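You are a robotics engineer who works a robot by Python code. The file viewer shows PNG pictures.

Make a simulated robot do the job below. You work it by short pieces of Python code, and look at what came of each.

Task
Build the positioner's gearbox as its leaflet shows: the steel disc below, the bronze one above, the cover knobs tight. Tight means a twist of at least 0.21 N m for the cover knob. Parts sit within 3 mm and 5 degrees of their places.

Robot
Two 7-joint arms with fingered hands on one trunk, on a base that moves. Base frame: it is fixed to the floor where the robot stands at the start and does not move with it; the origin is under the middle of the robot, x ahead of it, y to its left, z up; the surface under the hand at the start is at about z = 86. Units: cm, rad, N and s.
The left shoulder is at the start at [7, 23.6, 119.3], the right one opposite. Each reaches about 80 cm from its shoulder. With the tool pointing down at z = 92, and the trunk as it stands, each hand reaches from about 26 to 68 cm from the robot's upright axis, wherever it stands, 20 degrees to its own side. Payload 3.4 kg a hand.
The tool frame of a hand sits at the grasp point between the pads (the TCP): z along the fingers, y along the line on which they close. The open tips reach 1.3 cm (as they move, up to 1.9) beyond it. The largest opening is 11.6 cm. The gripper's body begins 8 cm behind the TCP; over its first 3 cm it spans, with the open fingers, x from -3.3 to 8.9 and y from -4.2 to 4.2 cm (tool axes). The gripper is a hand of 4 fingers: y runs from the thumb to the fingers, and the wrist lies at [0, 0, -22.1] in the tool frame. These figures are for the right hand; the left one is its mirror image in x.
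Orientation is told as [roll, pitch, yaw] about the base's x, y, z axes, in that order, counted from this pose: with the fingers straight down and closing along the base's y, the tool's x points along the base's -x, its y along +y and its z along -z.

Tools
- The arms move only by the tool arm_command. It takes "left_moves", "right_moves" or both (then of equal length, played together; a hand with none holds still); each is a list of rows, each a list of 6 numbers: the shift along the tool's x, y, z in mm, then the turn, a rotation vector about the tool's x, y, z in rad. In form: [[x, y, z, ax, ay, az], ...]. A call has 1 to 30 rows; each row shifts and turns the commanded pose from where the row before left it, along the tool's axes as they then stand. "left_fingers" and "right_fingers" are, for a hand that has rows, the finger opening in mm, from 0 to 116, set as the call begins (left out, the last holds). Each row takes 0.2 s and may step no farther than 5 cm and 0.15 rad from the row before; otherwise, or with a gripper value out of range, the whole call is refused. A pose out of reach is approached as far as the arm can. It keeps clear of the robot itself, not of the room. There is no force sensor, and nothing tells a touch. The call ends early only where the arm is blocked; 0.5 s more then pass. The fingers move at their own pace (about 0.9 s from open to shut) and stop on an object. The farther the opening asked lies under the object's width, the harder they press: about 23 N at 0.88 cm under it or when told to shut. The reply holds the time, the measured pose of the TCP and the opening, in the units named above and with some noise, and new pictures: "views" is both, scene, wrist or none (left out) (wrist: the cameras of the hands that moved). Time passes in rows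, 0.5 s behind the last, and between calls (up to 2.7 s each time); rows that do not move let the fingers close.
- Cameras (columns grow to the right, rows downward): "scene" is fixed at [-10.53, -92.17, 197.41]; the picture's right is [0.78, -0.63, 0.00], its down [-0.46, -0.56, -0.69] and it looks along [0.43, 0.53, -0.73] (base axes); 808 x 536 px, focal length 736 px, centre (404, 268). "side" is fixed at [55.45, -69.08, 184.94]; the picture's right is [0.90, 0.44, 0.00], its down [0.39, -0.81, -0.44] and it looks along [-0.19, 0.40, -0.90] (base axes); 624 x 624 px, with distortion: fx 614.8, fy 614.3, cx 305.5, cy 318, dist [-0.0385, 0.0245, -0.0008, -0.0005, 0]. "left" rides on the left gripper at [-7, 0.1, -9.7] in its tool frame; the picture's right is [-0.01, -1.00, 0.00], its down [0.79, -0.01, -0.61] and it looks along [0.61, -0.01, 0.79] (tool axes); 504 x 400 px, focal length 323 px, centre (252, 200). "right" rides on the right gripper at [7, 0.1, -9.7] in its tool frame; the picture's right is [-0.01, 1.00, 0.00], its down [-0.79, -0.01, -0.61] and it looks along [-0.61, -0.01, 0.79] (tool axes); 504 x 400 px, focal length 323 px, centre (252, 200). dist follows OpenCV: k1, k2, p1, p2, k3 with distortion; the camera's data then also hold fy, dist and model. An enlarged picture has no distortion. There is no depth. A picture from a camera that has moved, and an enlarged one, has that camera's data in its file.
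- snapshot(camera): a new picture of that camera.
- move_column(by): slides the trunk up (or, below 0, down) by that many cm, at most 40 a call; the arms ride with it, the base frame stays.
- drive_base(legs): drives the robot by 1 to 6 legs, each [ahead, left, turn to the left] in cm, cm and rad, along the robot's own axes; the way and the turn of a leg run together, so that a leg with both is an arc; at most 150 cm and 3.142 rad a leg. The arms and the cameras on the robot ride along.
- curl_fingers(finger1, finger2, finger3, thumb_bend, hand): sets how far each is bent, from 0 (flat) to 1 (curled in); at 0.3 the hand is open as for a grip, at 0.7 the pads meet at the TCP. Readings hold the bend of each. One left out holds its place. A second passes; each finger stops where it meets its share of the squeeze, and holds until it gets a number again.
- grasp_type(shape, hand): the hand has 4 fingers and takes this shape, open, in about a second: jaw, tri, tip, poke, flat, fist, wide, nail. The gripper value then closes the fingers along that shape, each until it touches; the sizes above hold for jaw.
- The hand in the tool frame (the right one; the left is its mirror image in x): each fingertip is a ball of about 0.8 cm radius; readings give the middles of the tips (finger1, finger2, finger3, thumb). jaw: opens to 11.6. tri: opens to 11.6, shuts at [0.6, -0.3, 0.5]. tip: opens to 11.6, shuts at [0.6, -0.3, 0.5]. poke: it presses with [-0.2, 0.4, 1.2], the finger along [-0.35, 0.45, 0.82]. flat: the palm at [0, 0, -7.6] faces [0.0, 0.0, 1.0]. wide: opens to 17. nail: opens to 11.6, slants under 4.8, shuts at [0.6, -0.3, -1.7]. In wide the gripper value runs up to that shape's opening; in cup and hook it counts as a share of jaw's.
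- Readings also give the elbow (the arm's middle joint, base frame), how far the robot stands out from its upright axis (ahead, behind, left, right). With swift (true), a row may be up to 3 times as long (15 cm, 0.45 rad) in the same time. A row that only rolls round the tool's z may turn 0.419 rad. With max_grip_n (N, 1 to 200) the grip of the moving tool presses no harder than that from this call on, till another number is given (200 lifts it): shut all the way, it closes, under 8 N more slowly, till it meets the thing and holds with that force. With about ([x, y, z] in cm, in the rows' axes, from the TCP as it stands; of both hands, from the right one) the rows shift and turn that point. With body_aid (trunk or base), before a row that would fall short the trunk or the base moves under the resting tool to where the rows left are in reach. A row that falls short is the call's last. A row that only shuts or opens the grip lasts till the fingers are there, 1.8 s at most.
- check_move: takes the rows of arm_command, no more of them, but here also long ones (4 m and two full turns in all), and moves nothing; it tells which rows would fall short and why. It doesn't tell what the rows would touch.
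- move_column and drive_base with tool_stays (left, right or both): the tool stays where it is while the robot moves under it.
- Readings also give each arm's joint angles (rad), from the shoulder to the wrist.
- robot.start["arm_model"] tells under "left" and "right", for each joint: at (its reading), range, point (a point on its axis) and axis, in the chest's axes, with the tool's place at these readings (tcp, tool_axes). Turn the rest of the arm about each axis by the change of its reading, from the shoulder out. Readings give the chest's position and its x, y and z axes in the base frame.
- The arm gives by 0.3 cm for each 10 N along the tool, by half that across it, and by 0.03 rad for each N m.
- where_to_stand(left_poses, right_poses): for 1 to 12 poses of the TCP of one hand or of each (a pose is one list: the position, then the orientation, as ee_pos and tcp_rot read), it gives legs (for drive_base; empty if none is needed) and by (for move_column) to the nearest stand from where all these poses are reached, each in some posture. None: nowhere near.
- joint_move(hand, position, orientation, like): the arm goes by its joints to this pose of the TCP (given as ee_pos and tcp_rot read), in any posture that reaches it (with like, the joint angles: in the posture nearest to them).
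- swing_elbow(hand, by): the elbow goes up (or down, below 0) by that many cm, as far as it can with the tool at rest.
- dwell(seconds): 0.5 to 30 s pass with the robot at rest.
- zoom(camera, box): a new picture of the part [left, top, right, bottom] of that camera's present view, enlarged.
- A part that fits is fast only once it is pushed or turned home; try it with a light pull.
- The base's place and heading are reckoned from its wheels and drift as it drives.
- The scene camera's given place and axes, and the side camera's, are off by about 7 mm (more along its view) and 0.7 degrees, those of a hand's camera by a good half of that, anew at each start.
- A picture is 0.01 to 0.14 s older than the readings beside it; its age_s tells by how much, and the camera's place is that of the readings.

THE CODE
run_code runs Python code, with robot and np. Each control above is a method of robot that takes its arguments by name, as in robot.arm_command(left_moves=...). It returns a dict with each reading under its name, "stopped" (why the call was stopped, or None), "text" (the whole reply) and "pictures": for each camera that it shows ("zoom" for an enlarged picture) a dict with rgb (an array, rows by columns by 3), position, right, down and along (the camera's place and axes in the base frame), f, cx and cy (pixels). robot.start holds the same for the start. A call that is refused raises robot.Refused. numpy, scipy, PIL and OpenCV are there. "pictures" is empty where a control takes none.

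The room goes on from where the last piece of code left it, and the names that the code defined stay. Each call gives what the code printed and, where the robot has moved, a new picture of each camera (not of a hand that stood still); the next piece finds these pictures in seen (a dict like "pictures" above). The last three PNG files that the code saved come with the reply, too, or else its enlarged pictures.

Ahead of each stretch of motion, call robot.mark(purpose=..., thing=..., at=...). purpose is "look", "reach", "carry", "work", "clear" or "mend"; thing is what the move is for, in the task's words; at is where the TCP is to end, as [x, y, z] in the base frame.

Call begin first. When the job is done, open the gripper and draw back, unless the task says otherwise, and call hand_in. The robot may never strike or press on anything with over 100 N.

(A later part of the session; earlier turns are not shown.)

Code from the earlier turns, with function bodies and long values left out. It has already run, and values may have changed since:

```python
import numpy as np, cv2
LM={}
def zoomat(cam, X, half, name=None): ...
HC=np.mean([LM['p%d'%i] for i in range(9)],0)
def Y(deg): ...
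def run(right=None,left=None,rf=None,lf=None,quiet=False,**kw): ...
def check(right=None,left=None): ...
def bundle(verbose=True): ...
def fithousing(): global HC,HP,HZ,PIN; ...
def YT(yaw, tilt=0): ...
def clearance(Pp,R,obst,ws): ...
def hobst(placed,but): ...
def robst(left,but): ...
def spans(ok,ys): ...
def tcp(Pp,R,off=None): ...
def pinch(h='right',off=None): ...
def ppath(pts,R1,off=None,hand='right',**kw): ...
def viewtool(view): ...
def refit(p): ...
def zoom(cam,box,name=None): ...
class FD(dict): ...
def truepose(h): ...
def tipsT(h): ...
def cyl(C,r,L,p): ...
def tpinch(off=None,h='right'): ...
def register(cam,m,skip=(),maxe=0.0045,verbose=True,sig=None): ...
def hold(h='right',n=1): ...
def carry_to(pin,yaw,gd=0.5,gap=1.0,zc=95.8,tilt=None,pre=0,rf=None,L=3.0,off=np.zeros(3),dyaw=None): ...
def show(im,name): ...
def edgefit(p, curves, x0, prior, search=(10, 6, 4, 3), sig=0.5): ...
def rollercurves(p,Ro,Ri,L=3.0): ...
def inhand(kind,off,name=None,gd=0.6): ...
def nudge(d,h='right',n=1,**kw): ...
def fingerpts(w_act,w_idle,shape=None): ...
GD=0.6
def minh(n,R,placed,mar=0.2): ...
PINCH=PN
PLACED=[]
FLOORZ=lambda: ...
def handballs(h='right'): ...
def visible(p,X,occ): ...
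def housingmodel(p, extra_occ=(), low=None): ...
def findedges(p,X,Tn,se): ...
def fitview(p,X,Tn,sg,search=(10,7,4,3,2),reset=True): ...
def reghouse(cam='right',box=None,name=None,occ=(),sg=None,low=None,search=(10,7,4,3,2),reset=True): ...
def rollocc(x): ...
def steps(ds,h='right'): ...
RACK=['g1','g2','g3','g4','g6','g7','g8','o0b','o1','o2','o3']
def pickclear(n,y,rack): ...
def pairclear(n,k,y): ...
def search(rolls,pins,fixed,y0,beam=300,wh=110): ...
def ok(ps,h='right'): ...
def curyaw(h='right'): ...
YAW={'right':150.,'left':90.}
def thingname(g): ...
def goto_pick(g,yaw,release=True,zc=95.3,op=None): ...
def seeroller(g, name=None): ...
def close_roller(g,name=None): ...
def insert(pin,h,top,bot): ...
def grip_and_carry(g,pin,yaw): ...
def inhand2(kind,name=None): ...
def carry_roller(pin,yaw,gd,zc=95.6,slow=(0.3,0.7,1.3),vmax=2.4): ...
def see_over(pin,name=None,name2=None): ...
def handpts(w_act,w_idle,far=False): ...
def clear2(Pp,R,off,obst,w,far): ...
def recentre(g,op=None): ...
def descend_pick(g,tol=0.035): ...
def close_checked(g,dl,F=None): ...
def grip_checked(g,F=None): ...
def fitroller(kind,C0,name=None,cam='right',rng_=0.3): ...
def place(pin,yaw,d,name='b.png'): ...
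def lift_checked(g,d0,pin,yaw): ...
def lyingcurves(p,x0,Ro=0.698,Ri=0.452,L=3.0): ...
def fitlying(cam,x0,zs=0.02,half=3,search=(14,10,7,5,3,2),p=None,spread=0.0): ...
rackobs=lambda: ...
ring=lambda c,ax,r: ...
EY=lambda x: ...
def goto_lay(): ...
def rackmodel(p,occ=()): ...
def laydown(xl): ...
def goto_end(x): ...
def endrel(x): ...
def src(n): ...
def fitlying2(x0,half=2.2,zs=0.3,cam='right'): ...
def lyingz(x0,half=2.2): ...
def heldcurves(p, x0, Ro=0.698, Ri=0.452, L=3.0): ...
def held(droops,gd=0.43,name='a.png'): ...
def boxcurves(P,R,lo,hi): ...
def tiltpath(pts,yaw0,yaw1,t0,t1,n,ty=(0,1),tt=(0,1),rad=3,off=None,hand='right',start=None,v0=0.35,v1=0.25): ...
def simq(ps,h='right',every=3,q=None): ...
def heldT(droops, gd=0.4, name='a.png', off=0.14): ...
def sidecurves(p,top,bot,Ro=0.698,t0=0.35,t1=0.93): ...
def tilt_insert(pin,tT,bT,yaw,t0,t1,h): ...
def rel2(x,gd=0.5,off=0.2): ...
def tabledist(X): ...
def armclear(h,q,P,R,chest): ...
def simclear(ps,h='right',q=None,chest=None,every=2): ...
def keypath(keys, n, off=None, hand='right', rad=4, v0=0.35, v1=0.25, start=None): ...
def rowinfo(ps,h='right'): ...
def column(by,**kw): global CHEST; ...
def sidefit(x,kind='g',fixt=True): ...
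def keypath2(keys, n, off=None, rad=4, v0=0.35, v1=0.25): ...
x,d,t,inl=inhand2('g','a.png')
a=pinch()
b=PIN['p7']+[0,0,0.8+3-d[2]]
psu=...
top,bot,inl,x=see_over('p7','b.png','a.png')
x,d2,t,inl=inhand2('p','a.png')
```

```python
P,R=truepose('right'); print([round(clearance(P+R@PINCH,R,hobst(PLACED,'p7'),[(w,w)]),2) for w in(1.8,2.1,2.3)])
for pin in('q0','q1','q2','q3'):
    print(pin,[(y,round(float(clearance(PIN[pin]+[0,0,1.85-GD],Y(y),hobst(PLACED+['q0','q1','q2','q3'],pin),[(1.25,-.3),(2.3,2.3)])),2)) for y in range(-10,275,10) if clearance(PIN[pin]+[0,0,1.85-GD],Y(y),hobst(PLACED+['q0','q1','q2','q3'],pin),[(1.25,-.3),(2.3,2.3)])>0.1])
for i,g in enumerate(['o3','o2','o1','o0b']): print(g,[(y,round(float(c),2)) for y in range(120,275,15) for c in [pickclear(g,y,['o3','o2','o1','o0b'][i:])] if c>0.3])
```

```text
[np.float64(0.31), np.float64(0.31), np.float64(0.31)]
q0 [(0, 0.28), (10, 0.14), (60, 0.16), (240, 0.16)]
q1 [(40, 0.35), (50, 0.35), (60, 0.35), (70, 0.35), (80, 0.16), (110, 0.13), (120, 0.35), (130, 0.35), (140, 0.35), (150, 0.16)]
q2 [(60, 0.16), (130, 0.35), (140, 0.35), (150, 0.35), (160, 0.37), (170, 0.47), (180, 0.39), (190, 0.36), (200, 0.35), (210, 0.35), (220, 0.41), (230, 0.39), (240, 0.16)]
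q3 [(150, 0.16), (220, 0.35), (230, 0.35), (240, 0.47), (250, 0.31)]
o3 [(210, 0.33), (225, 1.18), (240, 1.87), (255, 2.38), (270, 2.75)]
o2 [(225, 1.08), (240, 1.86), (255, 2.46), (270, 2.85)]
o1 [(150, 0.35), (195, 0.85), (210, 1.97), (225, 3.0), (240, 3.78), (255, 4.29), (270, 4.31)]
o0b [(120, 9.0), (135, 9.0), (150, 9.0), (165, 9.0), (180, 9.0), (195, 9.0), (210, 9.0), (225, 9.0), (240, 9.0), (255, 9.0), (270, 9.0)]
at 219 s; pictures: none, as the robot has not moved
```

```python
goto_pick('o3',245)
d=grip_checked('o3',1.4); print(d)
```

```text
right t 223.8 pos [ 41.38 -44.31  89.59] rpy [0.002, -0.003, -2.0] err [0.21 0.25 0.2 ] [-0.004 -0.001  0.007] w 2.28 stop None
   tips [[1.87, 1.99, -1.76], [-1.9, 1.9, -1.78], [-1.94, -1.94, -1.78], [1.86, -1.91, -1.65]] q [1.196, 1.314, -1.763, 1.583, -1.693, 1.018, -2.395] chest [0.29, -0.11, 132.06]
o3 rel pinch (away,left,up) [ 0.348 -0.05  -1.489] dz radius-vs-model -0.08 tilt [0.008 0.015] fit 0.4 0.71
o3 rel pinch (away,left,up) [0.022 0.015 0.633] dz radius-vs-model -0.1 tilt [0.01  0.014] fit 0.49 0.7
t 226.1 rel [0.043 0.045 0.606] q 0.425 tilt [-0.017  0.   ] fit 0.48 0.68 w 0.75
[0.0428 0.0447 0.6061]
at 226 s; pictures: scene, right, side, 821_zoom.png, 824_zoom.png, 827_zoom.png
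```

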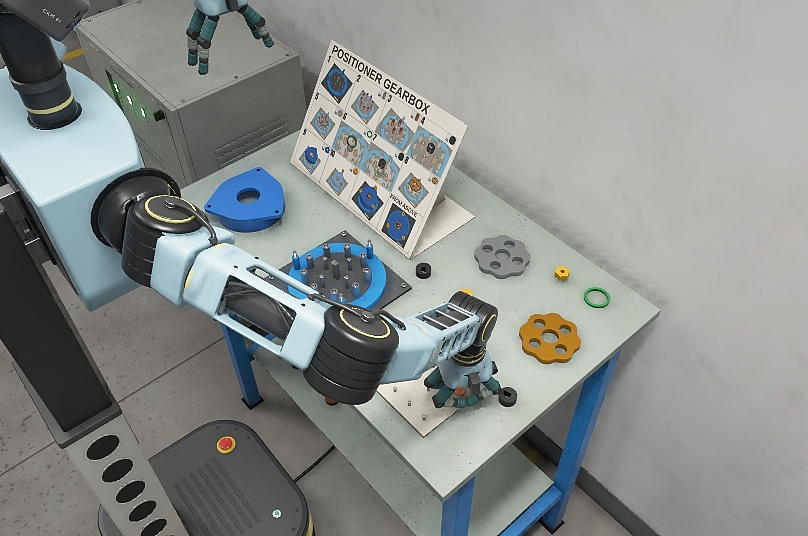

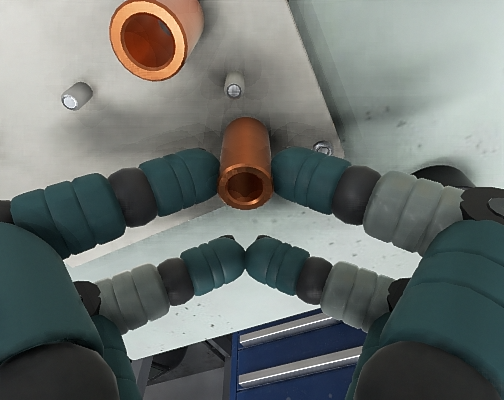

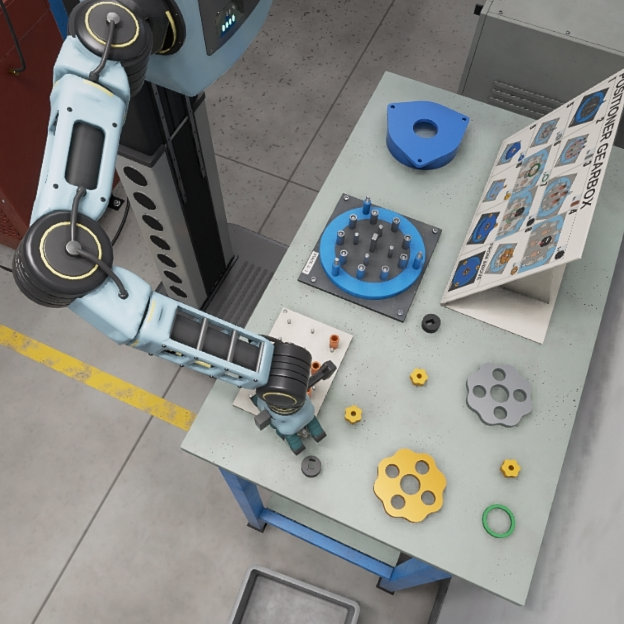

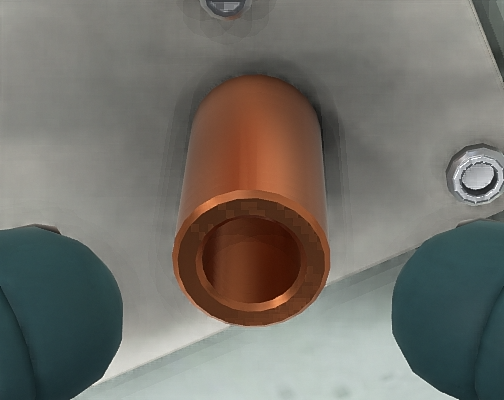

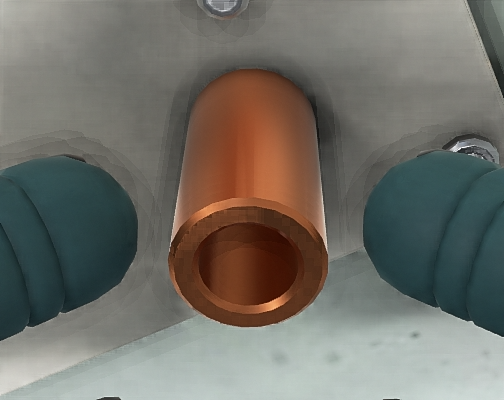

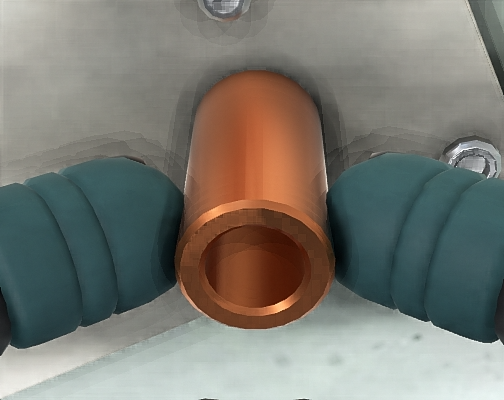

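```python
d=lift_checked('o3',d,'q3',240); RACK.remove('o3')
place('q3',240,d)
```

```text
t 227.1 rel [0.048 0.031 0.593] q 0.421 tilt [-0.013 -0.011] fit 0.3 0.76 w 0.72
right t 232.6 pos [ 40.   -13.19  92.74] rpy [0.001, 0.005, -2.091] err [0.17 0.15 0.2 ] [ 0.004 -0.003  0.003] w 0.72 stop None
   tips [[1.92, 1.41, -1.67], [-1.91, 0.69, -1.83], [-1.97, -0.77, -1.8], [1.92, -1.4, -1.7]] q [1.218, 0.733, -1.721, 1.901, -1.96, 1.295, -1.379] chest [0.34, -0.03, 132.17]
t 232.6 rel [0.052 0.038 0.571] q 0.412 tilt [-0.018 -0.015] fit 0.39 0.73 w 0.72
housing reg right [-0.098 -0.026 -0.002  0.001  0.005  0.   ] n 77 med 0.3 inl 0.83
top-pin [0.133 0.14  3.961] bottom-pin [0.12  0.208 0.961]
h 1.593330838205759
right t 234.0 pos [ 39.83 -13.46  90.48] rpy [0.001, 0.005, -2.091] err [0.12 0.07 0.31] [ 0.004 -0.003  0.003] w 0.72 stop None
   tips [[1.92, 1.36, -1.62], [-1.91, 0.69, -1.83], [-1.97, -0.77, -1.8], [1.92, -1.4, -1.7]] q [1.21, 0.719, -1.773, 1.862, -1.981, 1.237, -1.381] chest [0.33, 0.05, 131.97]
t 234.0 rel [0.063 0.052 0.607] q 0.445 tilt [-0.068 -0.051] fit 0.33 0.79 w 0.72
at 234 s; pictures: scene, right, side, b.png, a.png
```

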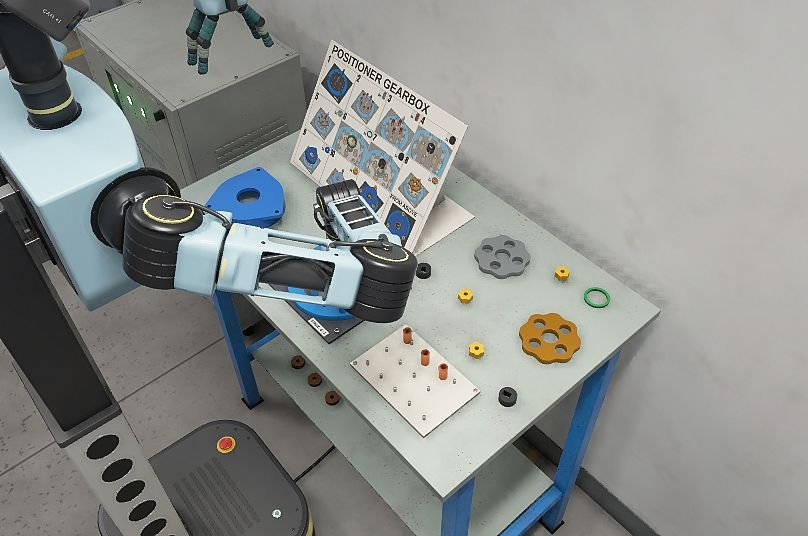

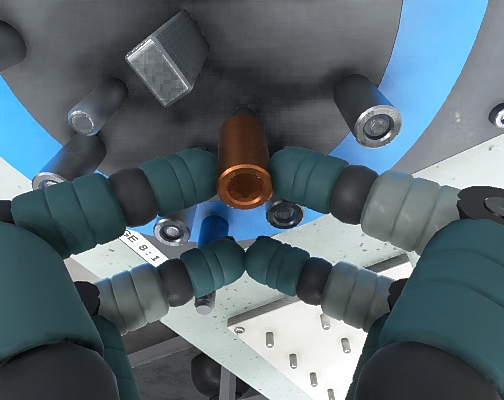

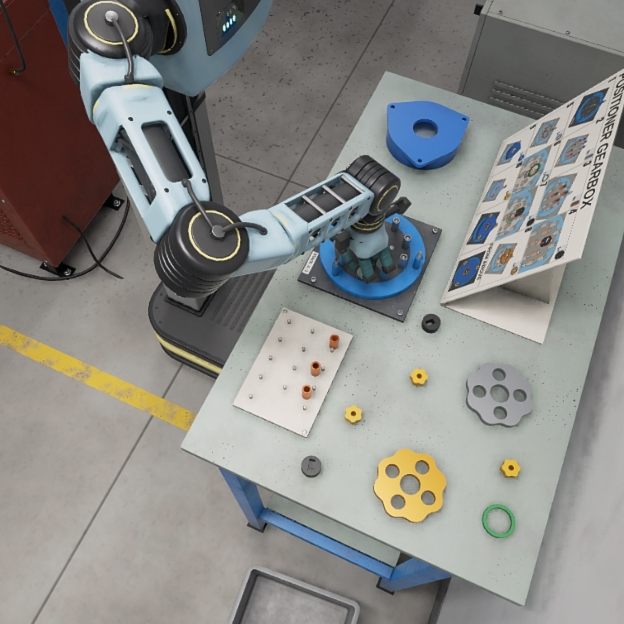

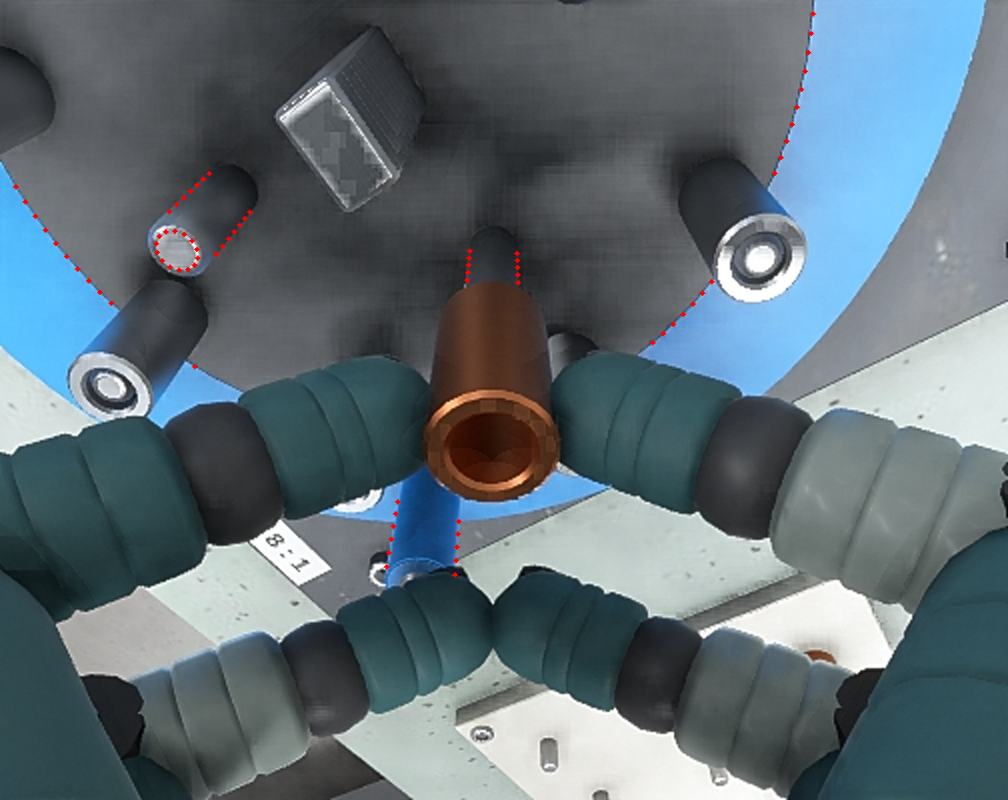

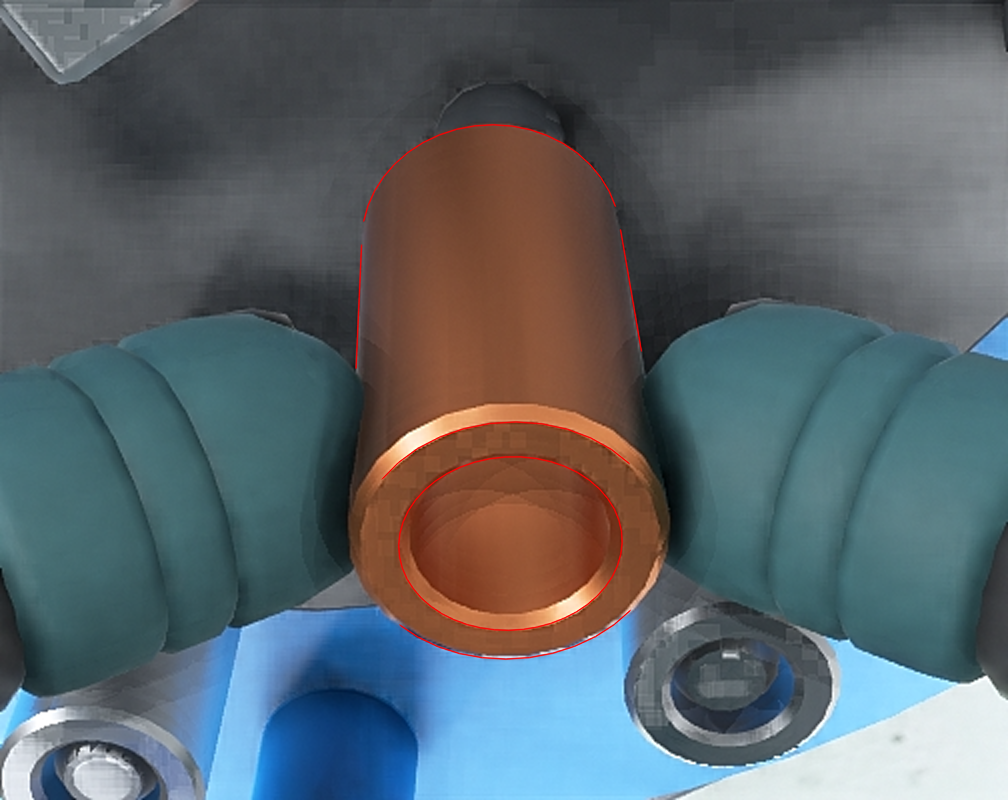

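```python
goto_pick('o2',235)
d=grip_checked('o2',1.4); print(d)
d=lift_checked('o2',d,'q2',220); RACK.remove('o2')
zoomat('side',np.r_[HC[:2],90],8,'c.png')
```

```text
right t 238.4 pos [ 40.84 -40.15  89.44] rpy [0.002, 0.002, -2.181] err [0.08 0.09 0.05] [ 0.    -0.003  0.001] w 2.33 stop None
   tips [[1.9, 2.01, -1.72], [-1.91, 1.86, -1.64], [-1.92, -2.01, -1.71], [1.9, -2.01, -1.68]] q [1.157, 1.299, -1.724, 1.696, -1.775, 1.038, -2.068] chest [0.17, -0.03, 131.92]
o2 rel pinch (away,left,up) [ 0.098 -0.075 -1.393] dz radius-vs-model -0.03 tilt [0.005 0.006] fit 0.38 0.76
o2 rel pinch (away,left,up) [0.217 0.023 0.522] dz radius-vs-model -0.15 tilt [0.012 0.015] fit 0.25 0.8
o2 rel pinch (away,left,up) [ 0.033 -0.073  0.61 ] dz radius-vs-model -0.15 tilt [0.012 0.013] fit 0.23 0.78
t 241.4 rel [ 0.07  -0.012  0.551] q 0.417 tilt [-0.018  0.001] fit 0.26 0.77 w 0.83
[ 0.0697 -0.0116  0.5515]
t 242.4 rel [ 0.067 -0.01   0.545] q 0.41 tilt [-0.014  0.015] fit 0.32 0.78 w 0.77
at 242 s; pictures: scene, right, side, c.png
```

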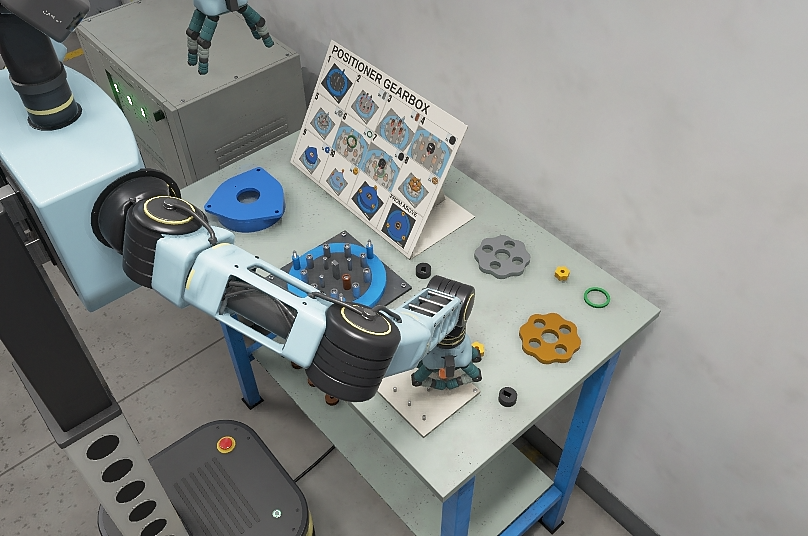

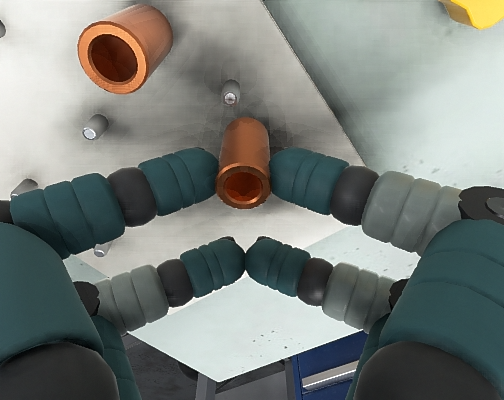

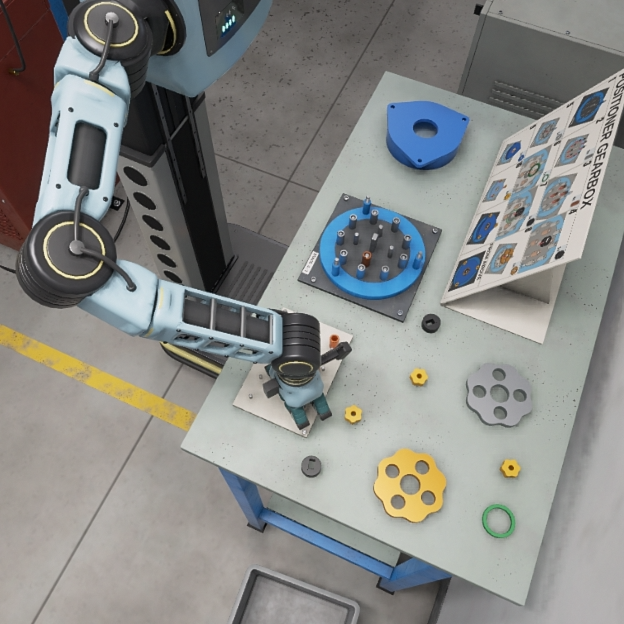

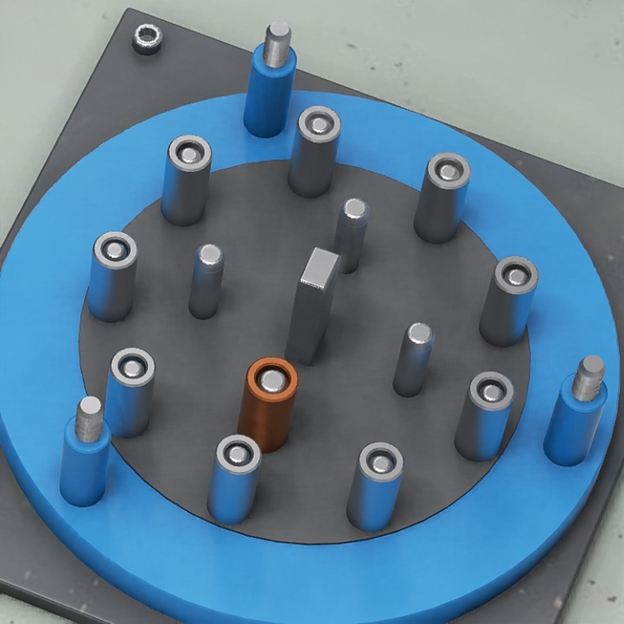

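```python
place('q2',220,d)
goto_pick('o1',230)
d=grip_checked('o1',1.4); print(d)
d=lift_checked('o1',d,'q0',238); RACK.remove('o1')
print([(y,[round(float(clearance(PIN['q0']+[0,0,h-GD],Y(y),hobst(PLACED,'q0'),[(1.25,-.3),(2.3,2.3)])),2) for h in(1.8,1.9,2.0,2.1)]) for y in range(228,248,2)])
zoomat('side',np.r_[HC[:2],90],8,'c.png')
```

```text
right t 247.6 pos [35.93 -9.38 92.84] rpy [0.0, 0.003, -2.442] err [0.09 0.25 0.25] [ 0.002 -0.002  0.001] w 0.76 stop None
   tips [[1.89, 1.35, -1.69], [-1.91, 0.67, -1.82], [-1.9, -0.81, -1.78], [1.78, -1.39, -1.7]] q [1.208, 0.658, -1.744, 2.004, -2.011, 1.344, -0.85] chest [0.41, -0.01, 131.78]
t 247.6 rel [ 0.064 -0.011  0.518] q 0.39 tilt [-0.01   0.013] fit 0.35 0.72 w 0.76
housing reg right [ 0.114 -0.07   0.018 -0.     0.    -0.001] n 60 med 0.24 inl 1.0
top-pin [0.133 0.149 3.973] bottom-pin [0.179 0.139 0.973]
h 1.7450425881902416
right t 249.0 pos [35.77 -9.61 90.69] rpy [0.0, 0.003, -2.44] err [0.09 0.16 0.33] [ 0.002 -0.002  0.003] w 0.76 stop None
   tips [[1.89, 1.35, -1.69], [-1.91, 0.67, -1.82], [-1.9, -0.81, -1.78], [1.78, -1.39, -1.7]] q [1.171, 0.651, -1.77, 1.965, -2.054, 1.302, -0.857] chest [0.41, -0.01, 131.78]
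t 249.0 rel [ 0.063 -0.002  0.553] q 0.411 tilt [-0.058 -0.003] fit 0.54 0.76 w 0.76
right t 253.0 pos [ 40.32 -35.97  89.59] rpy [0.0, 0.003, -2.268] err [ 0.15 -0.17  0.2 ] [ 0.002 -0.002  0.001] w 2.33 stop None
   tips [[1.9, 1.99, -1.74], [-1.88, 1.82, -1.74], [-1.88, -1.85, -1.84], [1.9, -1.91, -1.73]] q [1.173, 1.257, -1.749, 1.791, -1.84, 1.059, -1.826] chest [0.26, -0.01, 132.02]
o1 rel pinch (away,left,up) [-0.021 -0.199 -1.503] dz radius-vs-model -0.1 tilt [0.009 0.01 ] fit 0.49 0.68
o1 rel pinch (away,left,up) [0.165 0.118 0.609] dz radius-vs-model -0.13 tilt [0.011 0.016] fit 0.48 0.72
o1 rel pinch (away,left,up) [ 0.103 -0.049  0.599] dz radius-vs-model -0.16 tilt [0.011 0.015] fit 0.46 0.71
t 256.8 rel [0.1   0.037 0.573] q 0.461 tilt [-0.022 -0.007] fit 0.47 0.78 w 0.8
[0.0999 0.0368 0.5733]
t 257.7 rel [0.106 0.035 0.563] q 0.461 tilt [-0.024 -0.004] fit 0.41 0.72 w 0.79
[(228, [-0.16, -0.16, -0.13, -0.1]), (230, [-0.07, -0.06, -0.04, -0.01]), (232, [0.03, 0.03, 0.05, 0.08]), (234, [0.11, 0.13, 0.15, 0.18]), (236, [0.2, 0.23, 0.25, 0.28]), (238, [0.24, 0.27, 0.31, 0.33]), (240, [0.15, 0.18, 0.22, 0.26]), (242, [0.05, 0.09, 0.13, 0.18]), (244, [-0.04, -0.0, 0.04, 0.09]), (246, [-0.13, -0.09, -0.04, 0.02])]
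at 258 s; pictures: scene, right, side, b.png, a.png, c.png
```

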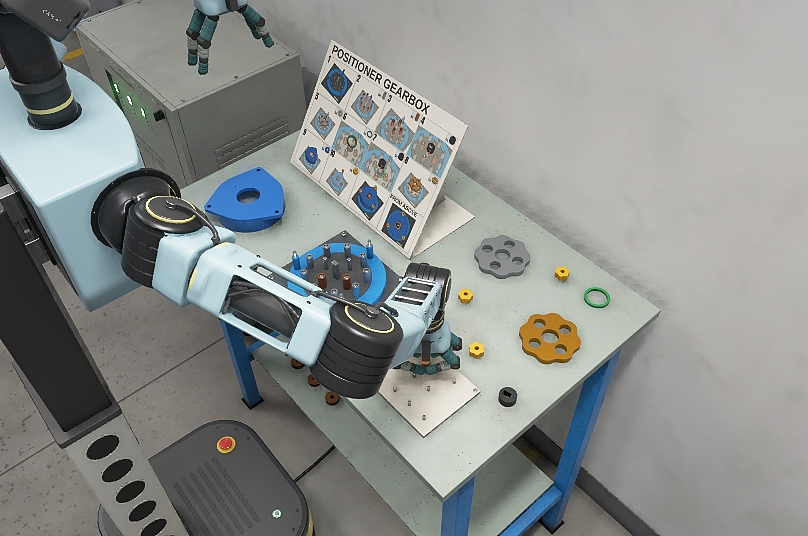

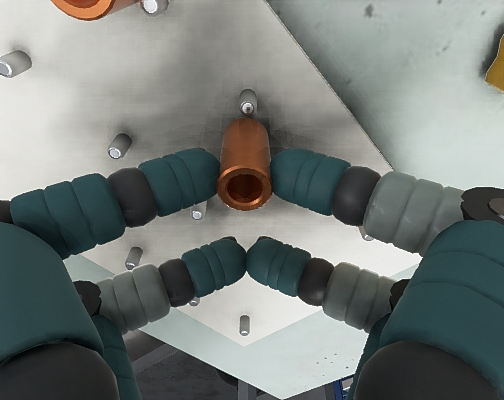

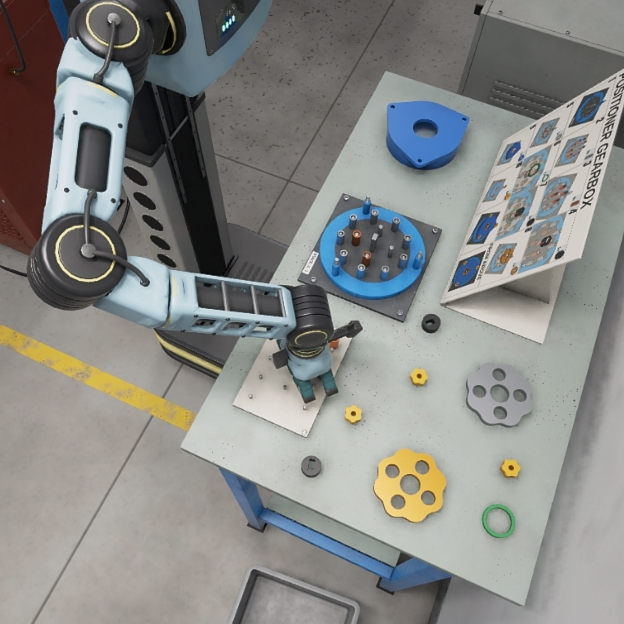

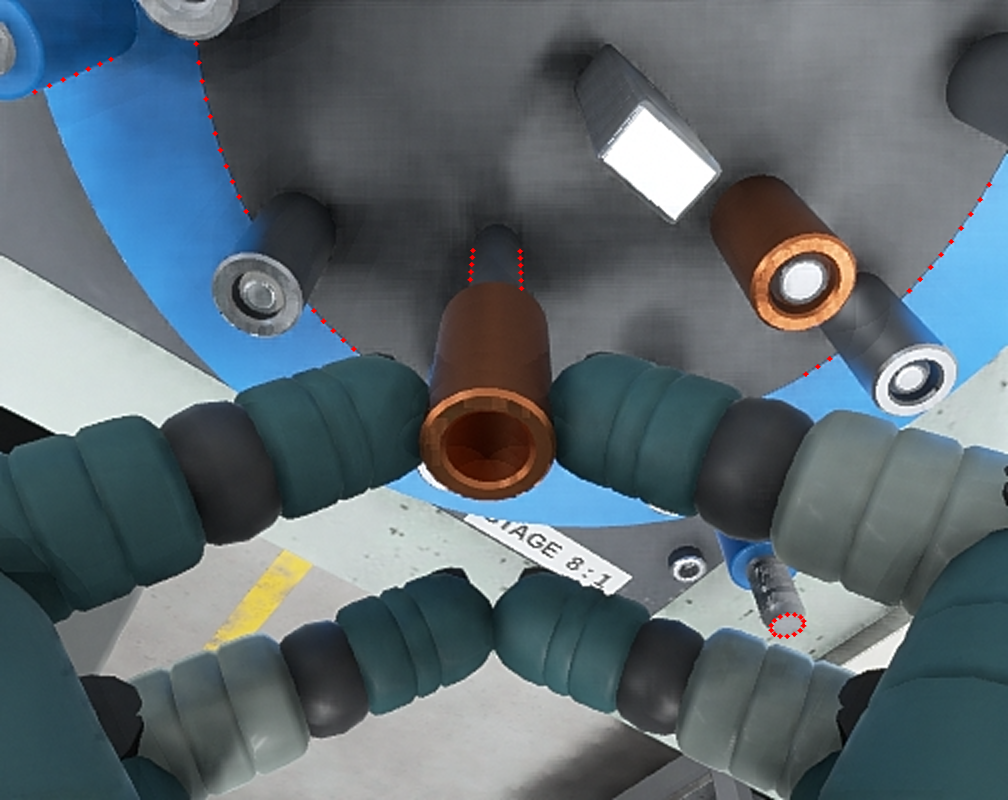

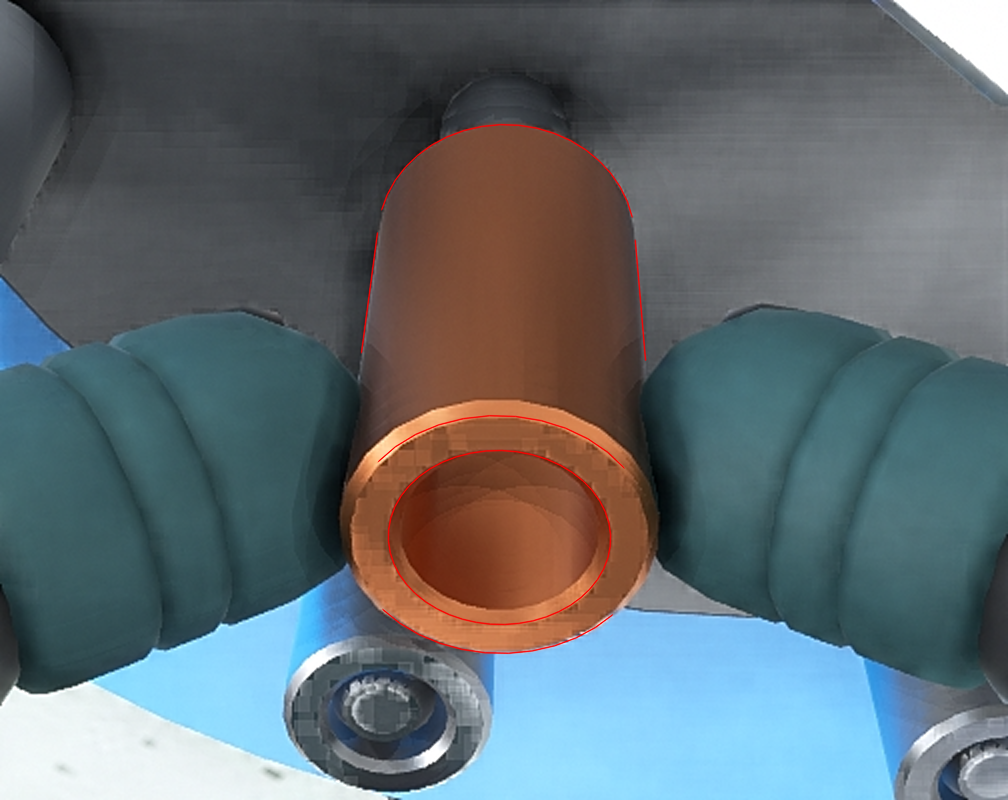

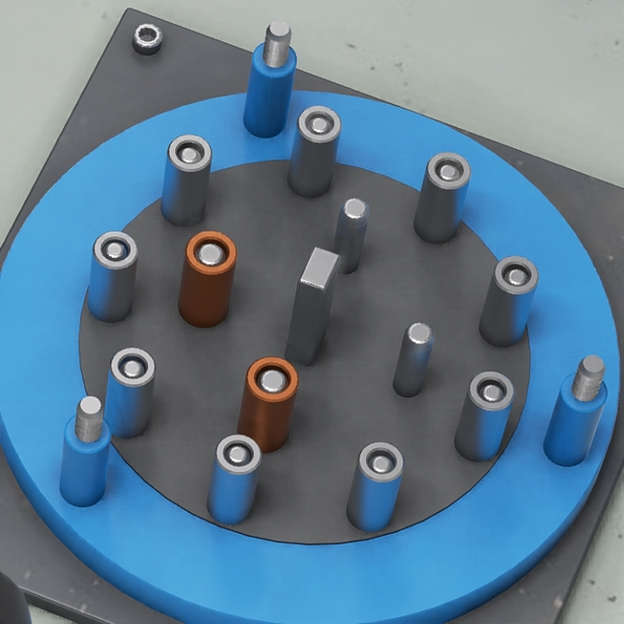

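```python
carry_roller('q0',239,d[2])
top,bot,inl,x=see_over('q0','b.png')
assert inl>0.5 and np.abs((bot-PIN['q0'])[:2]).max()<0.45 and np.abs(x[3:]).max()<0.085
insert('q0',1.8,top,bot); x,d2,t,inl=inhand2('q','a.png')
assert abs(d2[2]-d[2])<0.2 and np.abs(t).max()<0.11
PLACED.append('q0')
P,R=truepose('right'); print([round(clearance(P+R@PINCH,R,hobst(PLACED,'q0'),[(w,w)]),2) for w in(1.25,2.1,2.3)])
```

```text
right t 262.9 pos [43.28 -9.78 92.85] rpy [-0.003, -0.001, -2.112] err [0.19 0.07 0.27] [ 0.001  0.003 -0.   ] w 0.79 stop None
   tips [[1.97, 1.44, -1.7], [-1.89, 0.7, -1.75], [-1.78, -0.68, -1.79], [1.89, -1.42, -1.68]] q [1.272, 0.571, -1.733, 1.723, -1.881, 1.295, -1.382] chest [0.35, 0.14, 131.73]
t 262.9 rel [0.126 0.039 0.54 ] q 0.466 tilt [-0.028 -0.005] fit 0.37 0.79 w 0.79
housing reg right [-0.018 -0.039  0.069  0.002  0.001  0.001] n 122 med 0.28 inl 0.89
top-pin [ 0.159 -0.057  3.959] bottom-pin [0.188 0.022 0.959]
right t 264.2 pos [43.23 -9.72 90.59] rpy [-0.003, -0.001, -2.112] err [0.32 0.13 0.18] [ 0.001  0.003 -0.   ] w 0.79 stop None
   tips [[1.97, 1.44, -1.7], [-1.89, 0.7, -1.75], [-1.78, -0.68, -1.79], [1.89, -1.42, -1.68]] q [1.236, 0.552, -1.754, 1.679, -1.911, 1.257, -1.389] chest [0.35, 0.14, 131.73]
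t 264.2 rel [0.077 0.046 0.578] q 0.441 tilt [ 0.003 -0.022] fit 0.4 0.79 w 0.79
[np.float64(0.27), np.float64(0.19), np.float64(0.18)]
at 264 s; pictures: scene, right, side, b.png, a.png
```

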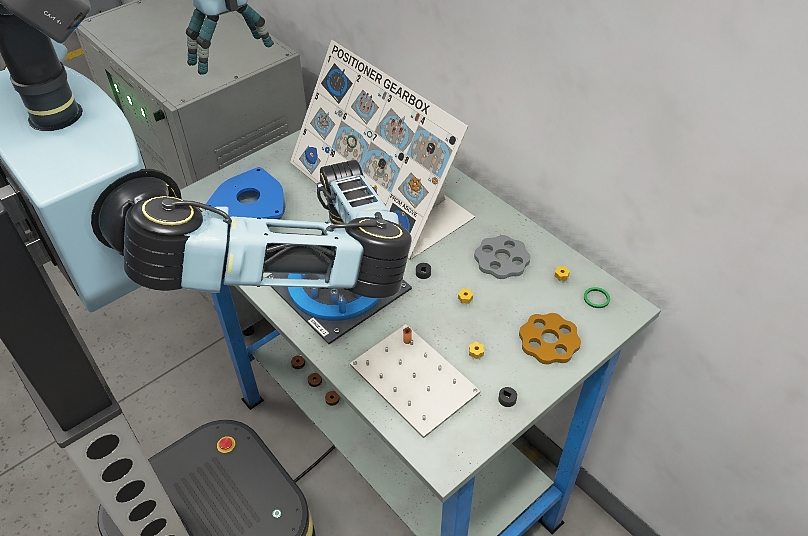

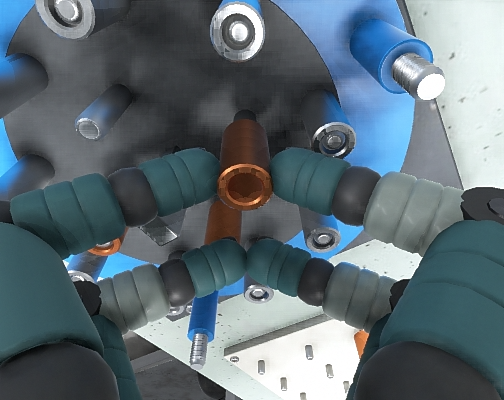

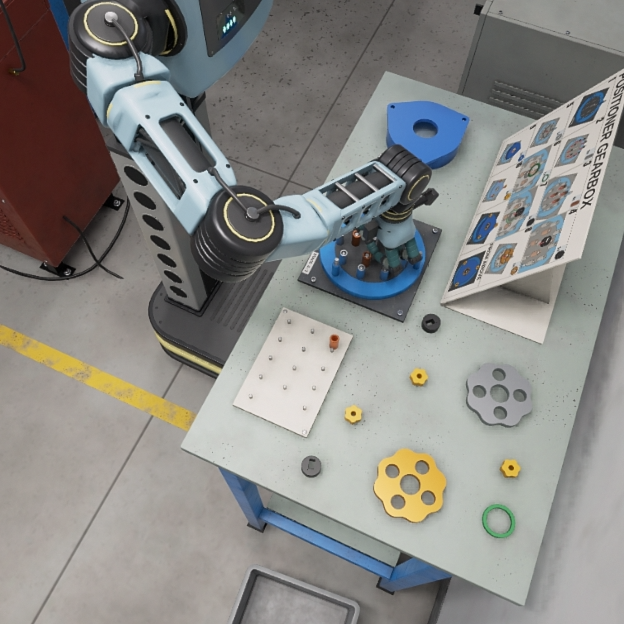

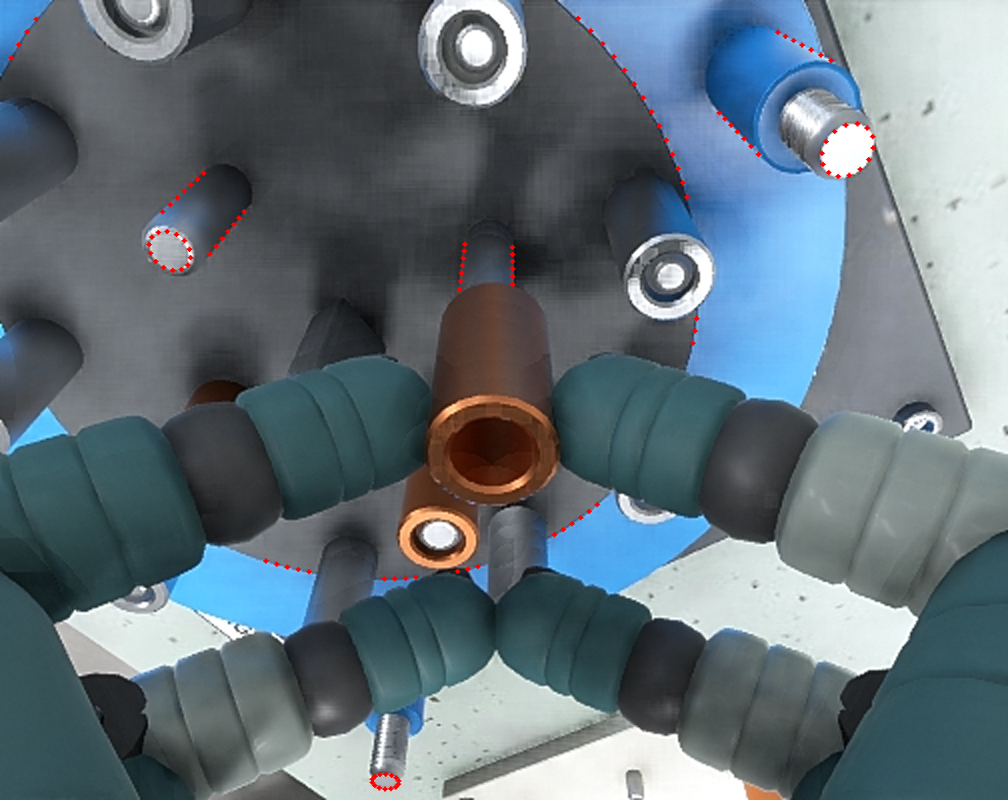

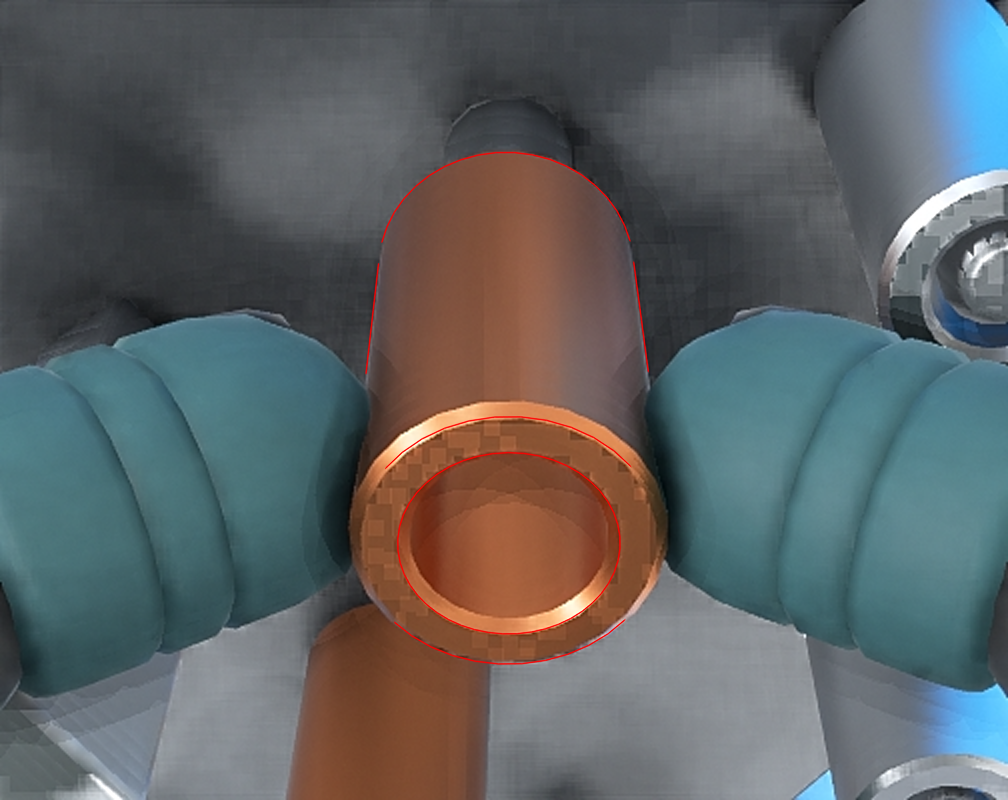

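```python
a=pinch(); b=LM['o0b']+[0,0,1.35]
ps=ppath([[a[0],a[1],96],[b[0],b[1],95.3],b],Y(185),rad=[2.5,2.5],vmax=3.6,turn=(0.2,0.9),dyaw=185-YAW['right'])
print([round(clearance(P+R@PINCH,R,hobst(PLACED,'x'),[(2.3,2.3)]),2) for P,R in ps])
goto_pick('o0b',185)
d=grip_checked('o0b',1.4); print(d)
d=lift_checked('o0b',d,'q1',138); RACK.remove('o0b')
zoomat('side',np.r_[HC[:2],90],8,'c.png')
```

```text
[np.float64(0.81), np.float64(2.43), np.float64(3.34), np.float64(2.94), np.float64(3.6), np.float64(4.57), np.float64(5.85), np.float64(6.57), np.float64(5.56), np.float64(5.29)]
right t 267.8 pos [ 40.34 -28.41  89.61] rpy [0.0, 0.001, -3.055] err [0.11 0.23 0.22] [ 0.    -0.001 -0.001] w 2.29 stop None
   tips [[1.87, 1.96, -1.67], [-1.89, 1.92, -1.74], [-1.93, -1.93, -1.76], [1.87, -2.0, -1.7]] q [1.175, 1.117, -1.744, 1.874, -1.925, 1.127, -0.803] chest [0.34, 0.0, 131.87]
o0b rel pinch (away,left,up) [ 0.136  0.151 -1.554] dz radius-vs-model -0.19 tilt [0.018 0.002] fit 0.33 0.71
o0b rel pinch (away,left,up) [ 0.068 -0.046  0.666] dz radius-vs-model -0.13 tilt [0.018 0.001] fit 0.38 0.69
t 270.2 rel [0.109 0.021 0.668] q 0.529 tilt [-0.015 -0.04 ] fit 0.46 0.71 w 0.98
[0.1085 0.021  0.6676]
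t 271.4 rel [ 0.148 -0.022  0.615] q 0.536 tilt [-0.008 -0.011] fit 0.37 0.74 w 0.94
at 271 s; pictures: scene, right, side, c.png
```

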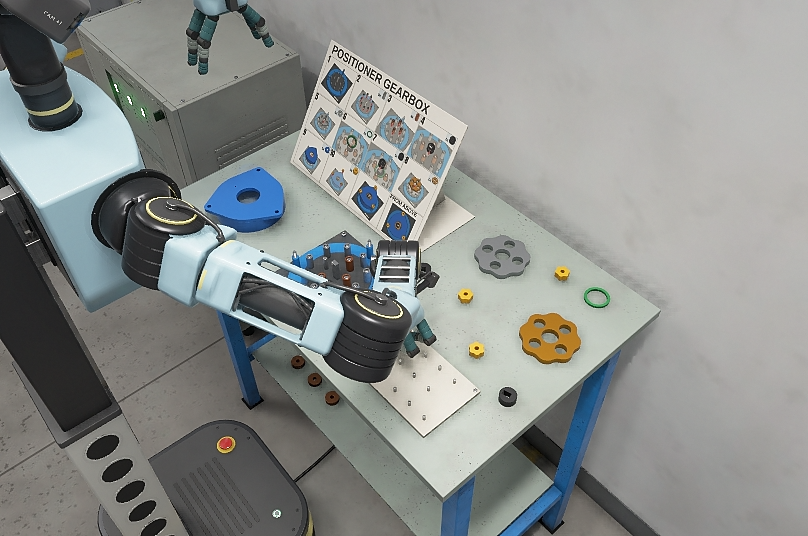

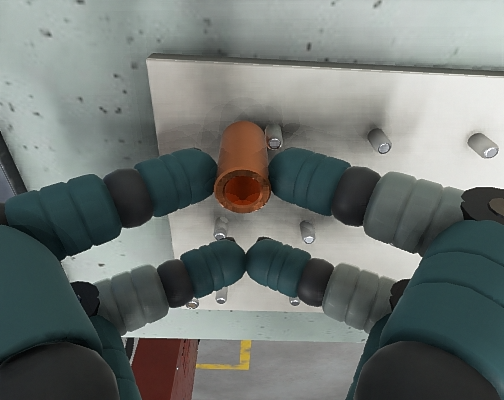

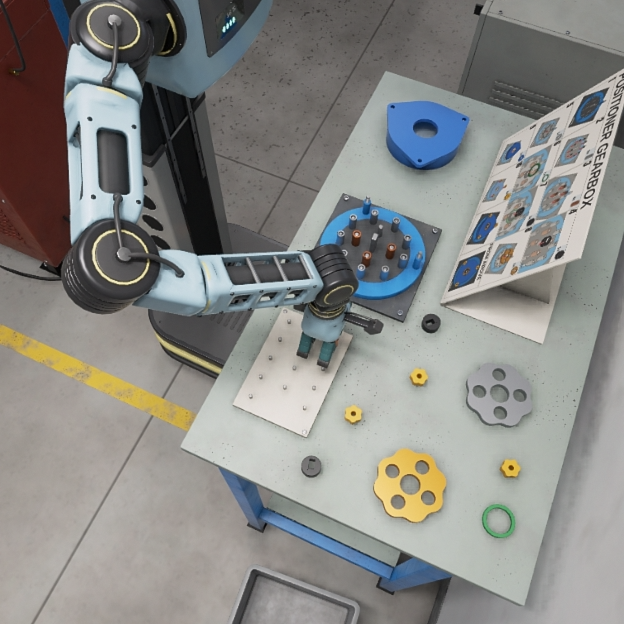

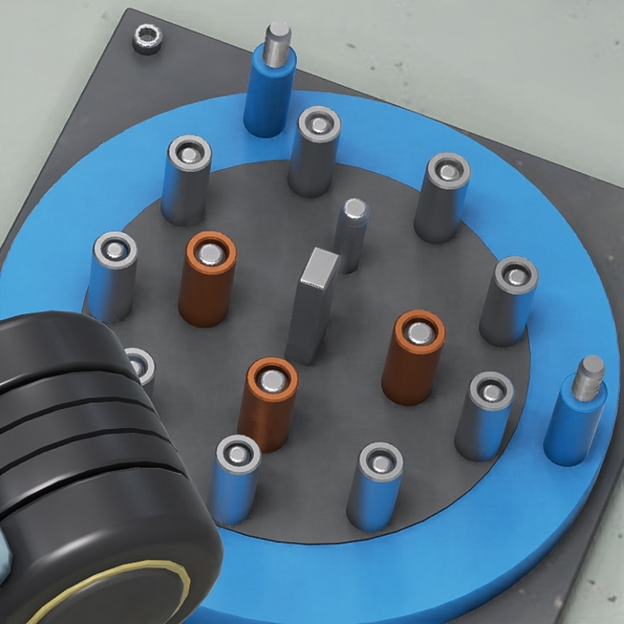

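```python
run(steps([[0,0.02,0.25],[0,0.04,0.5],[0,0.06,0.75]]))
x,d,t,inl=inhand2('o','a.png'); sidefit(x,'o')
```

```text
right t 272.6 pos [ 40.37 -28.75  88.78] rpy [0.002, 0.001, -3.055] err [ 0.19 -0.02  0.25] [-0.002 -0.001 -0.001] w 0.97 stop None
   tips [[1.91, 1.49, -1.79], [-1.91, 0.74, -1.81], [-1.93, -0.69, -1.76], [1.86, -1.57, -1.77]] q [1.152, 1.108, -1.742, 1.854, -1.937, 1.11, -0.808] chest [0.36, 0.0, 131.87]
t 272.6 rel [0.16  0.011 0.635] q 0.56 tilt [-0.02  -0.035] fit 0.46 0.68 w 0.97
sides [0.196 0.    0.635] 0.42 0.69
sides+ends [0.105 0.011 0.699] 0.47 0.76
all [0.156 0.008 0.643] 0.48 0.67
at 273 s; pictures: scene, right, side, a.png
```

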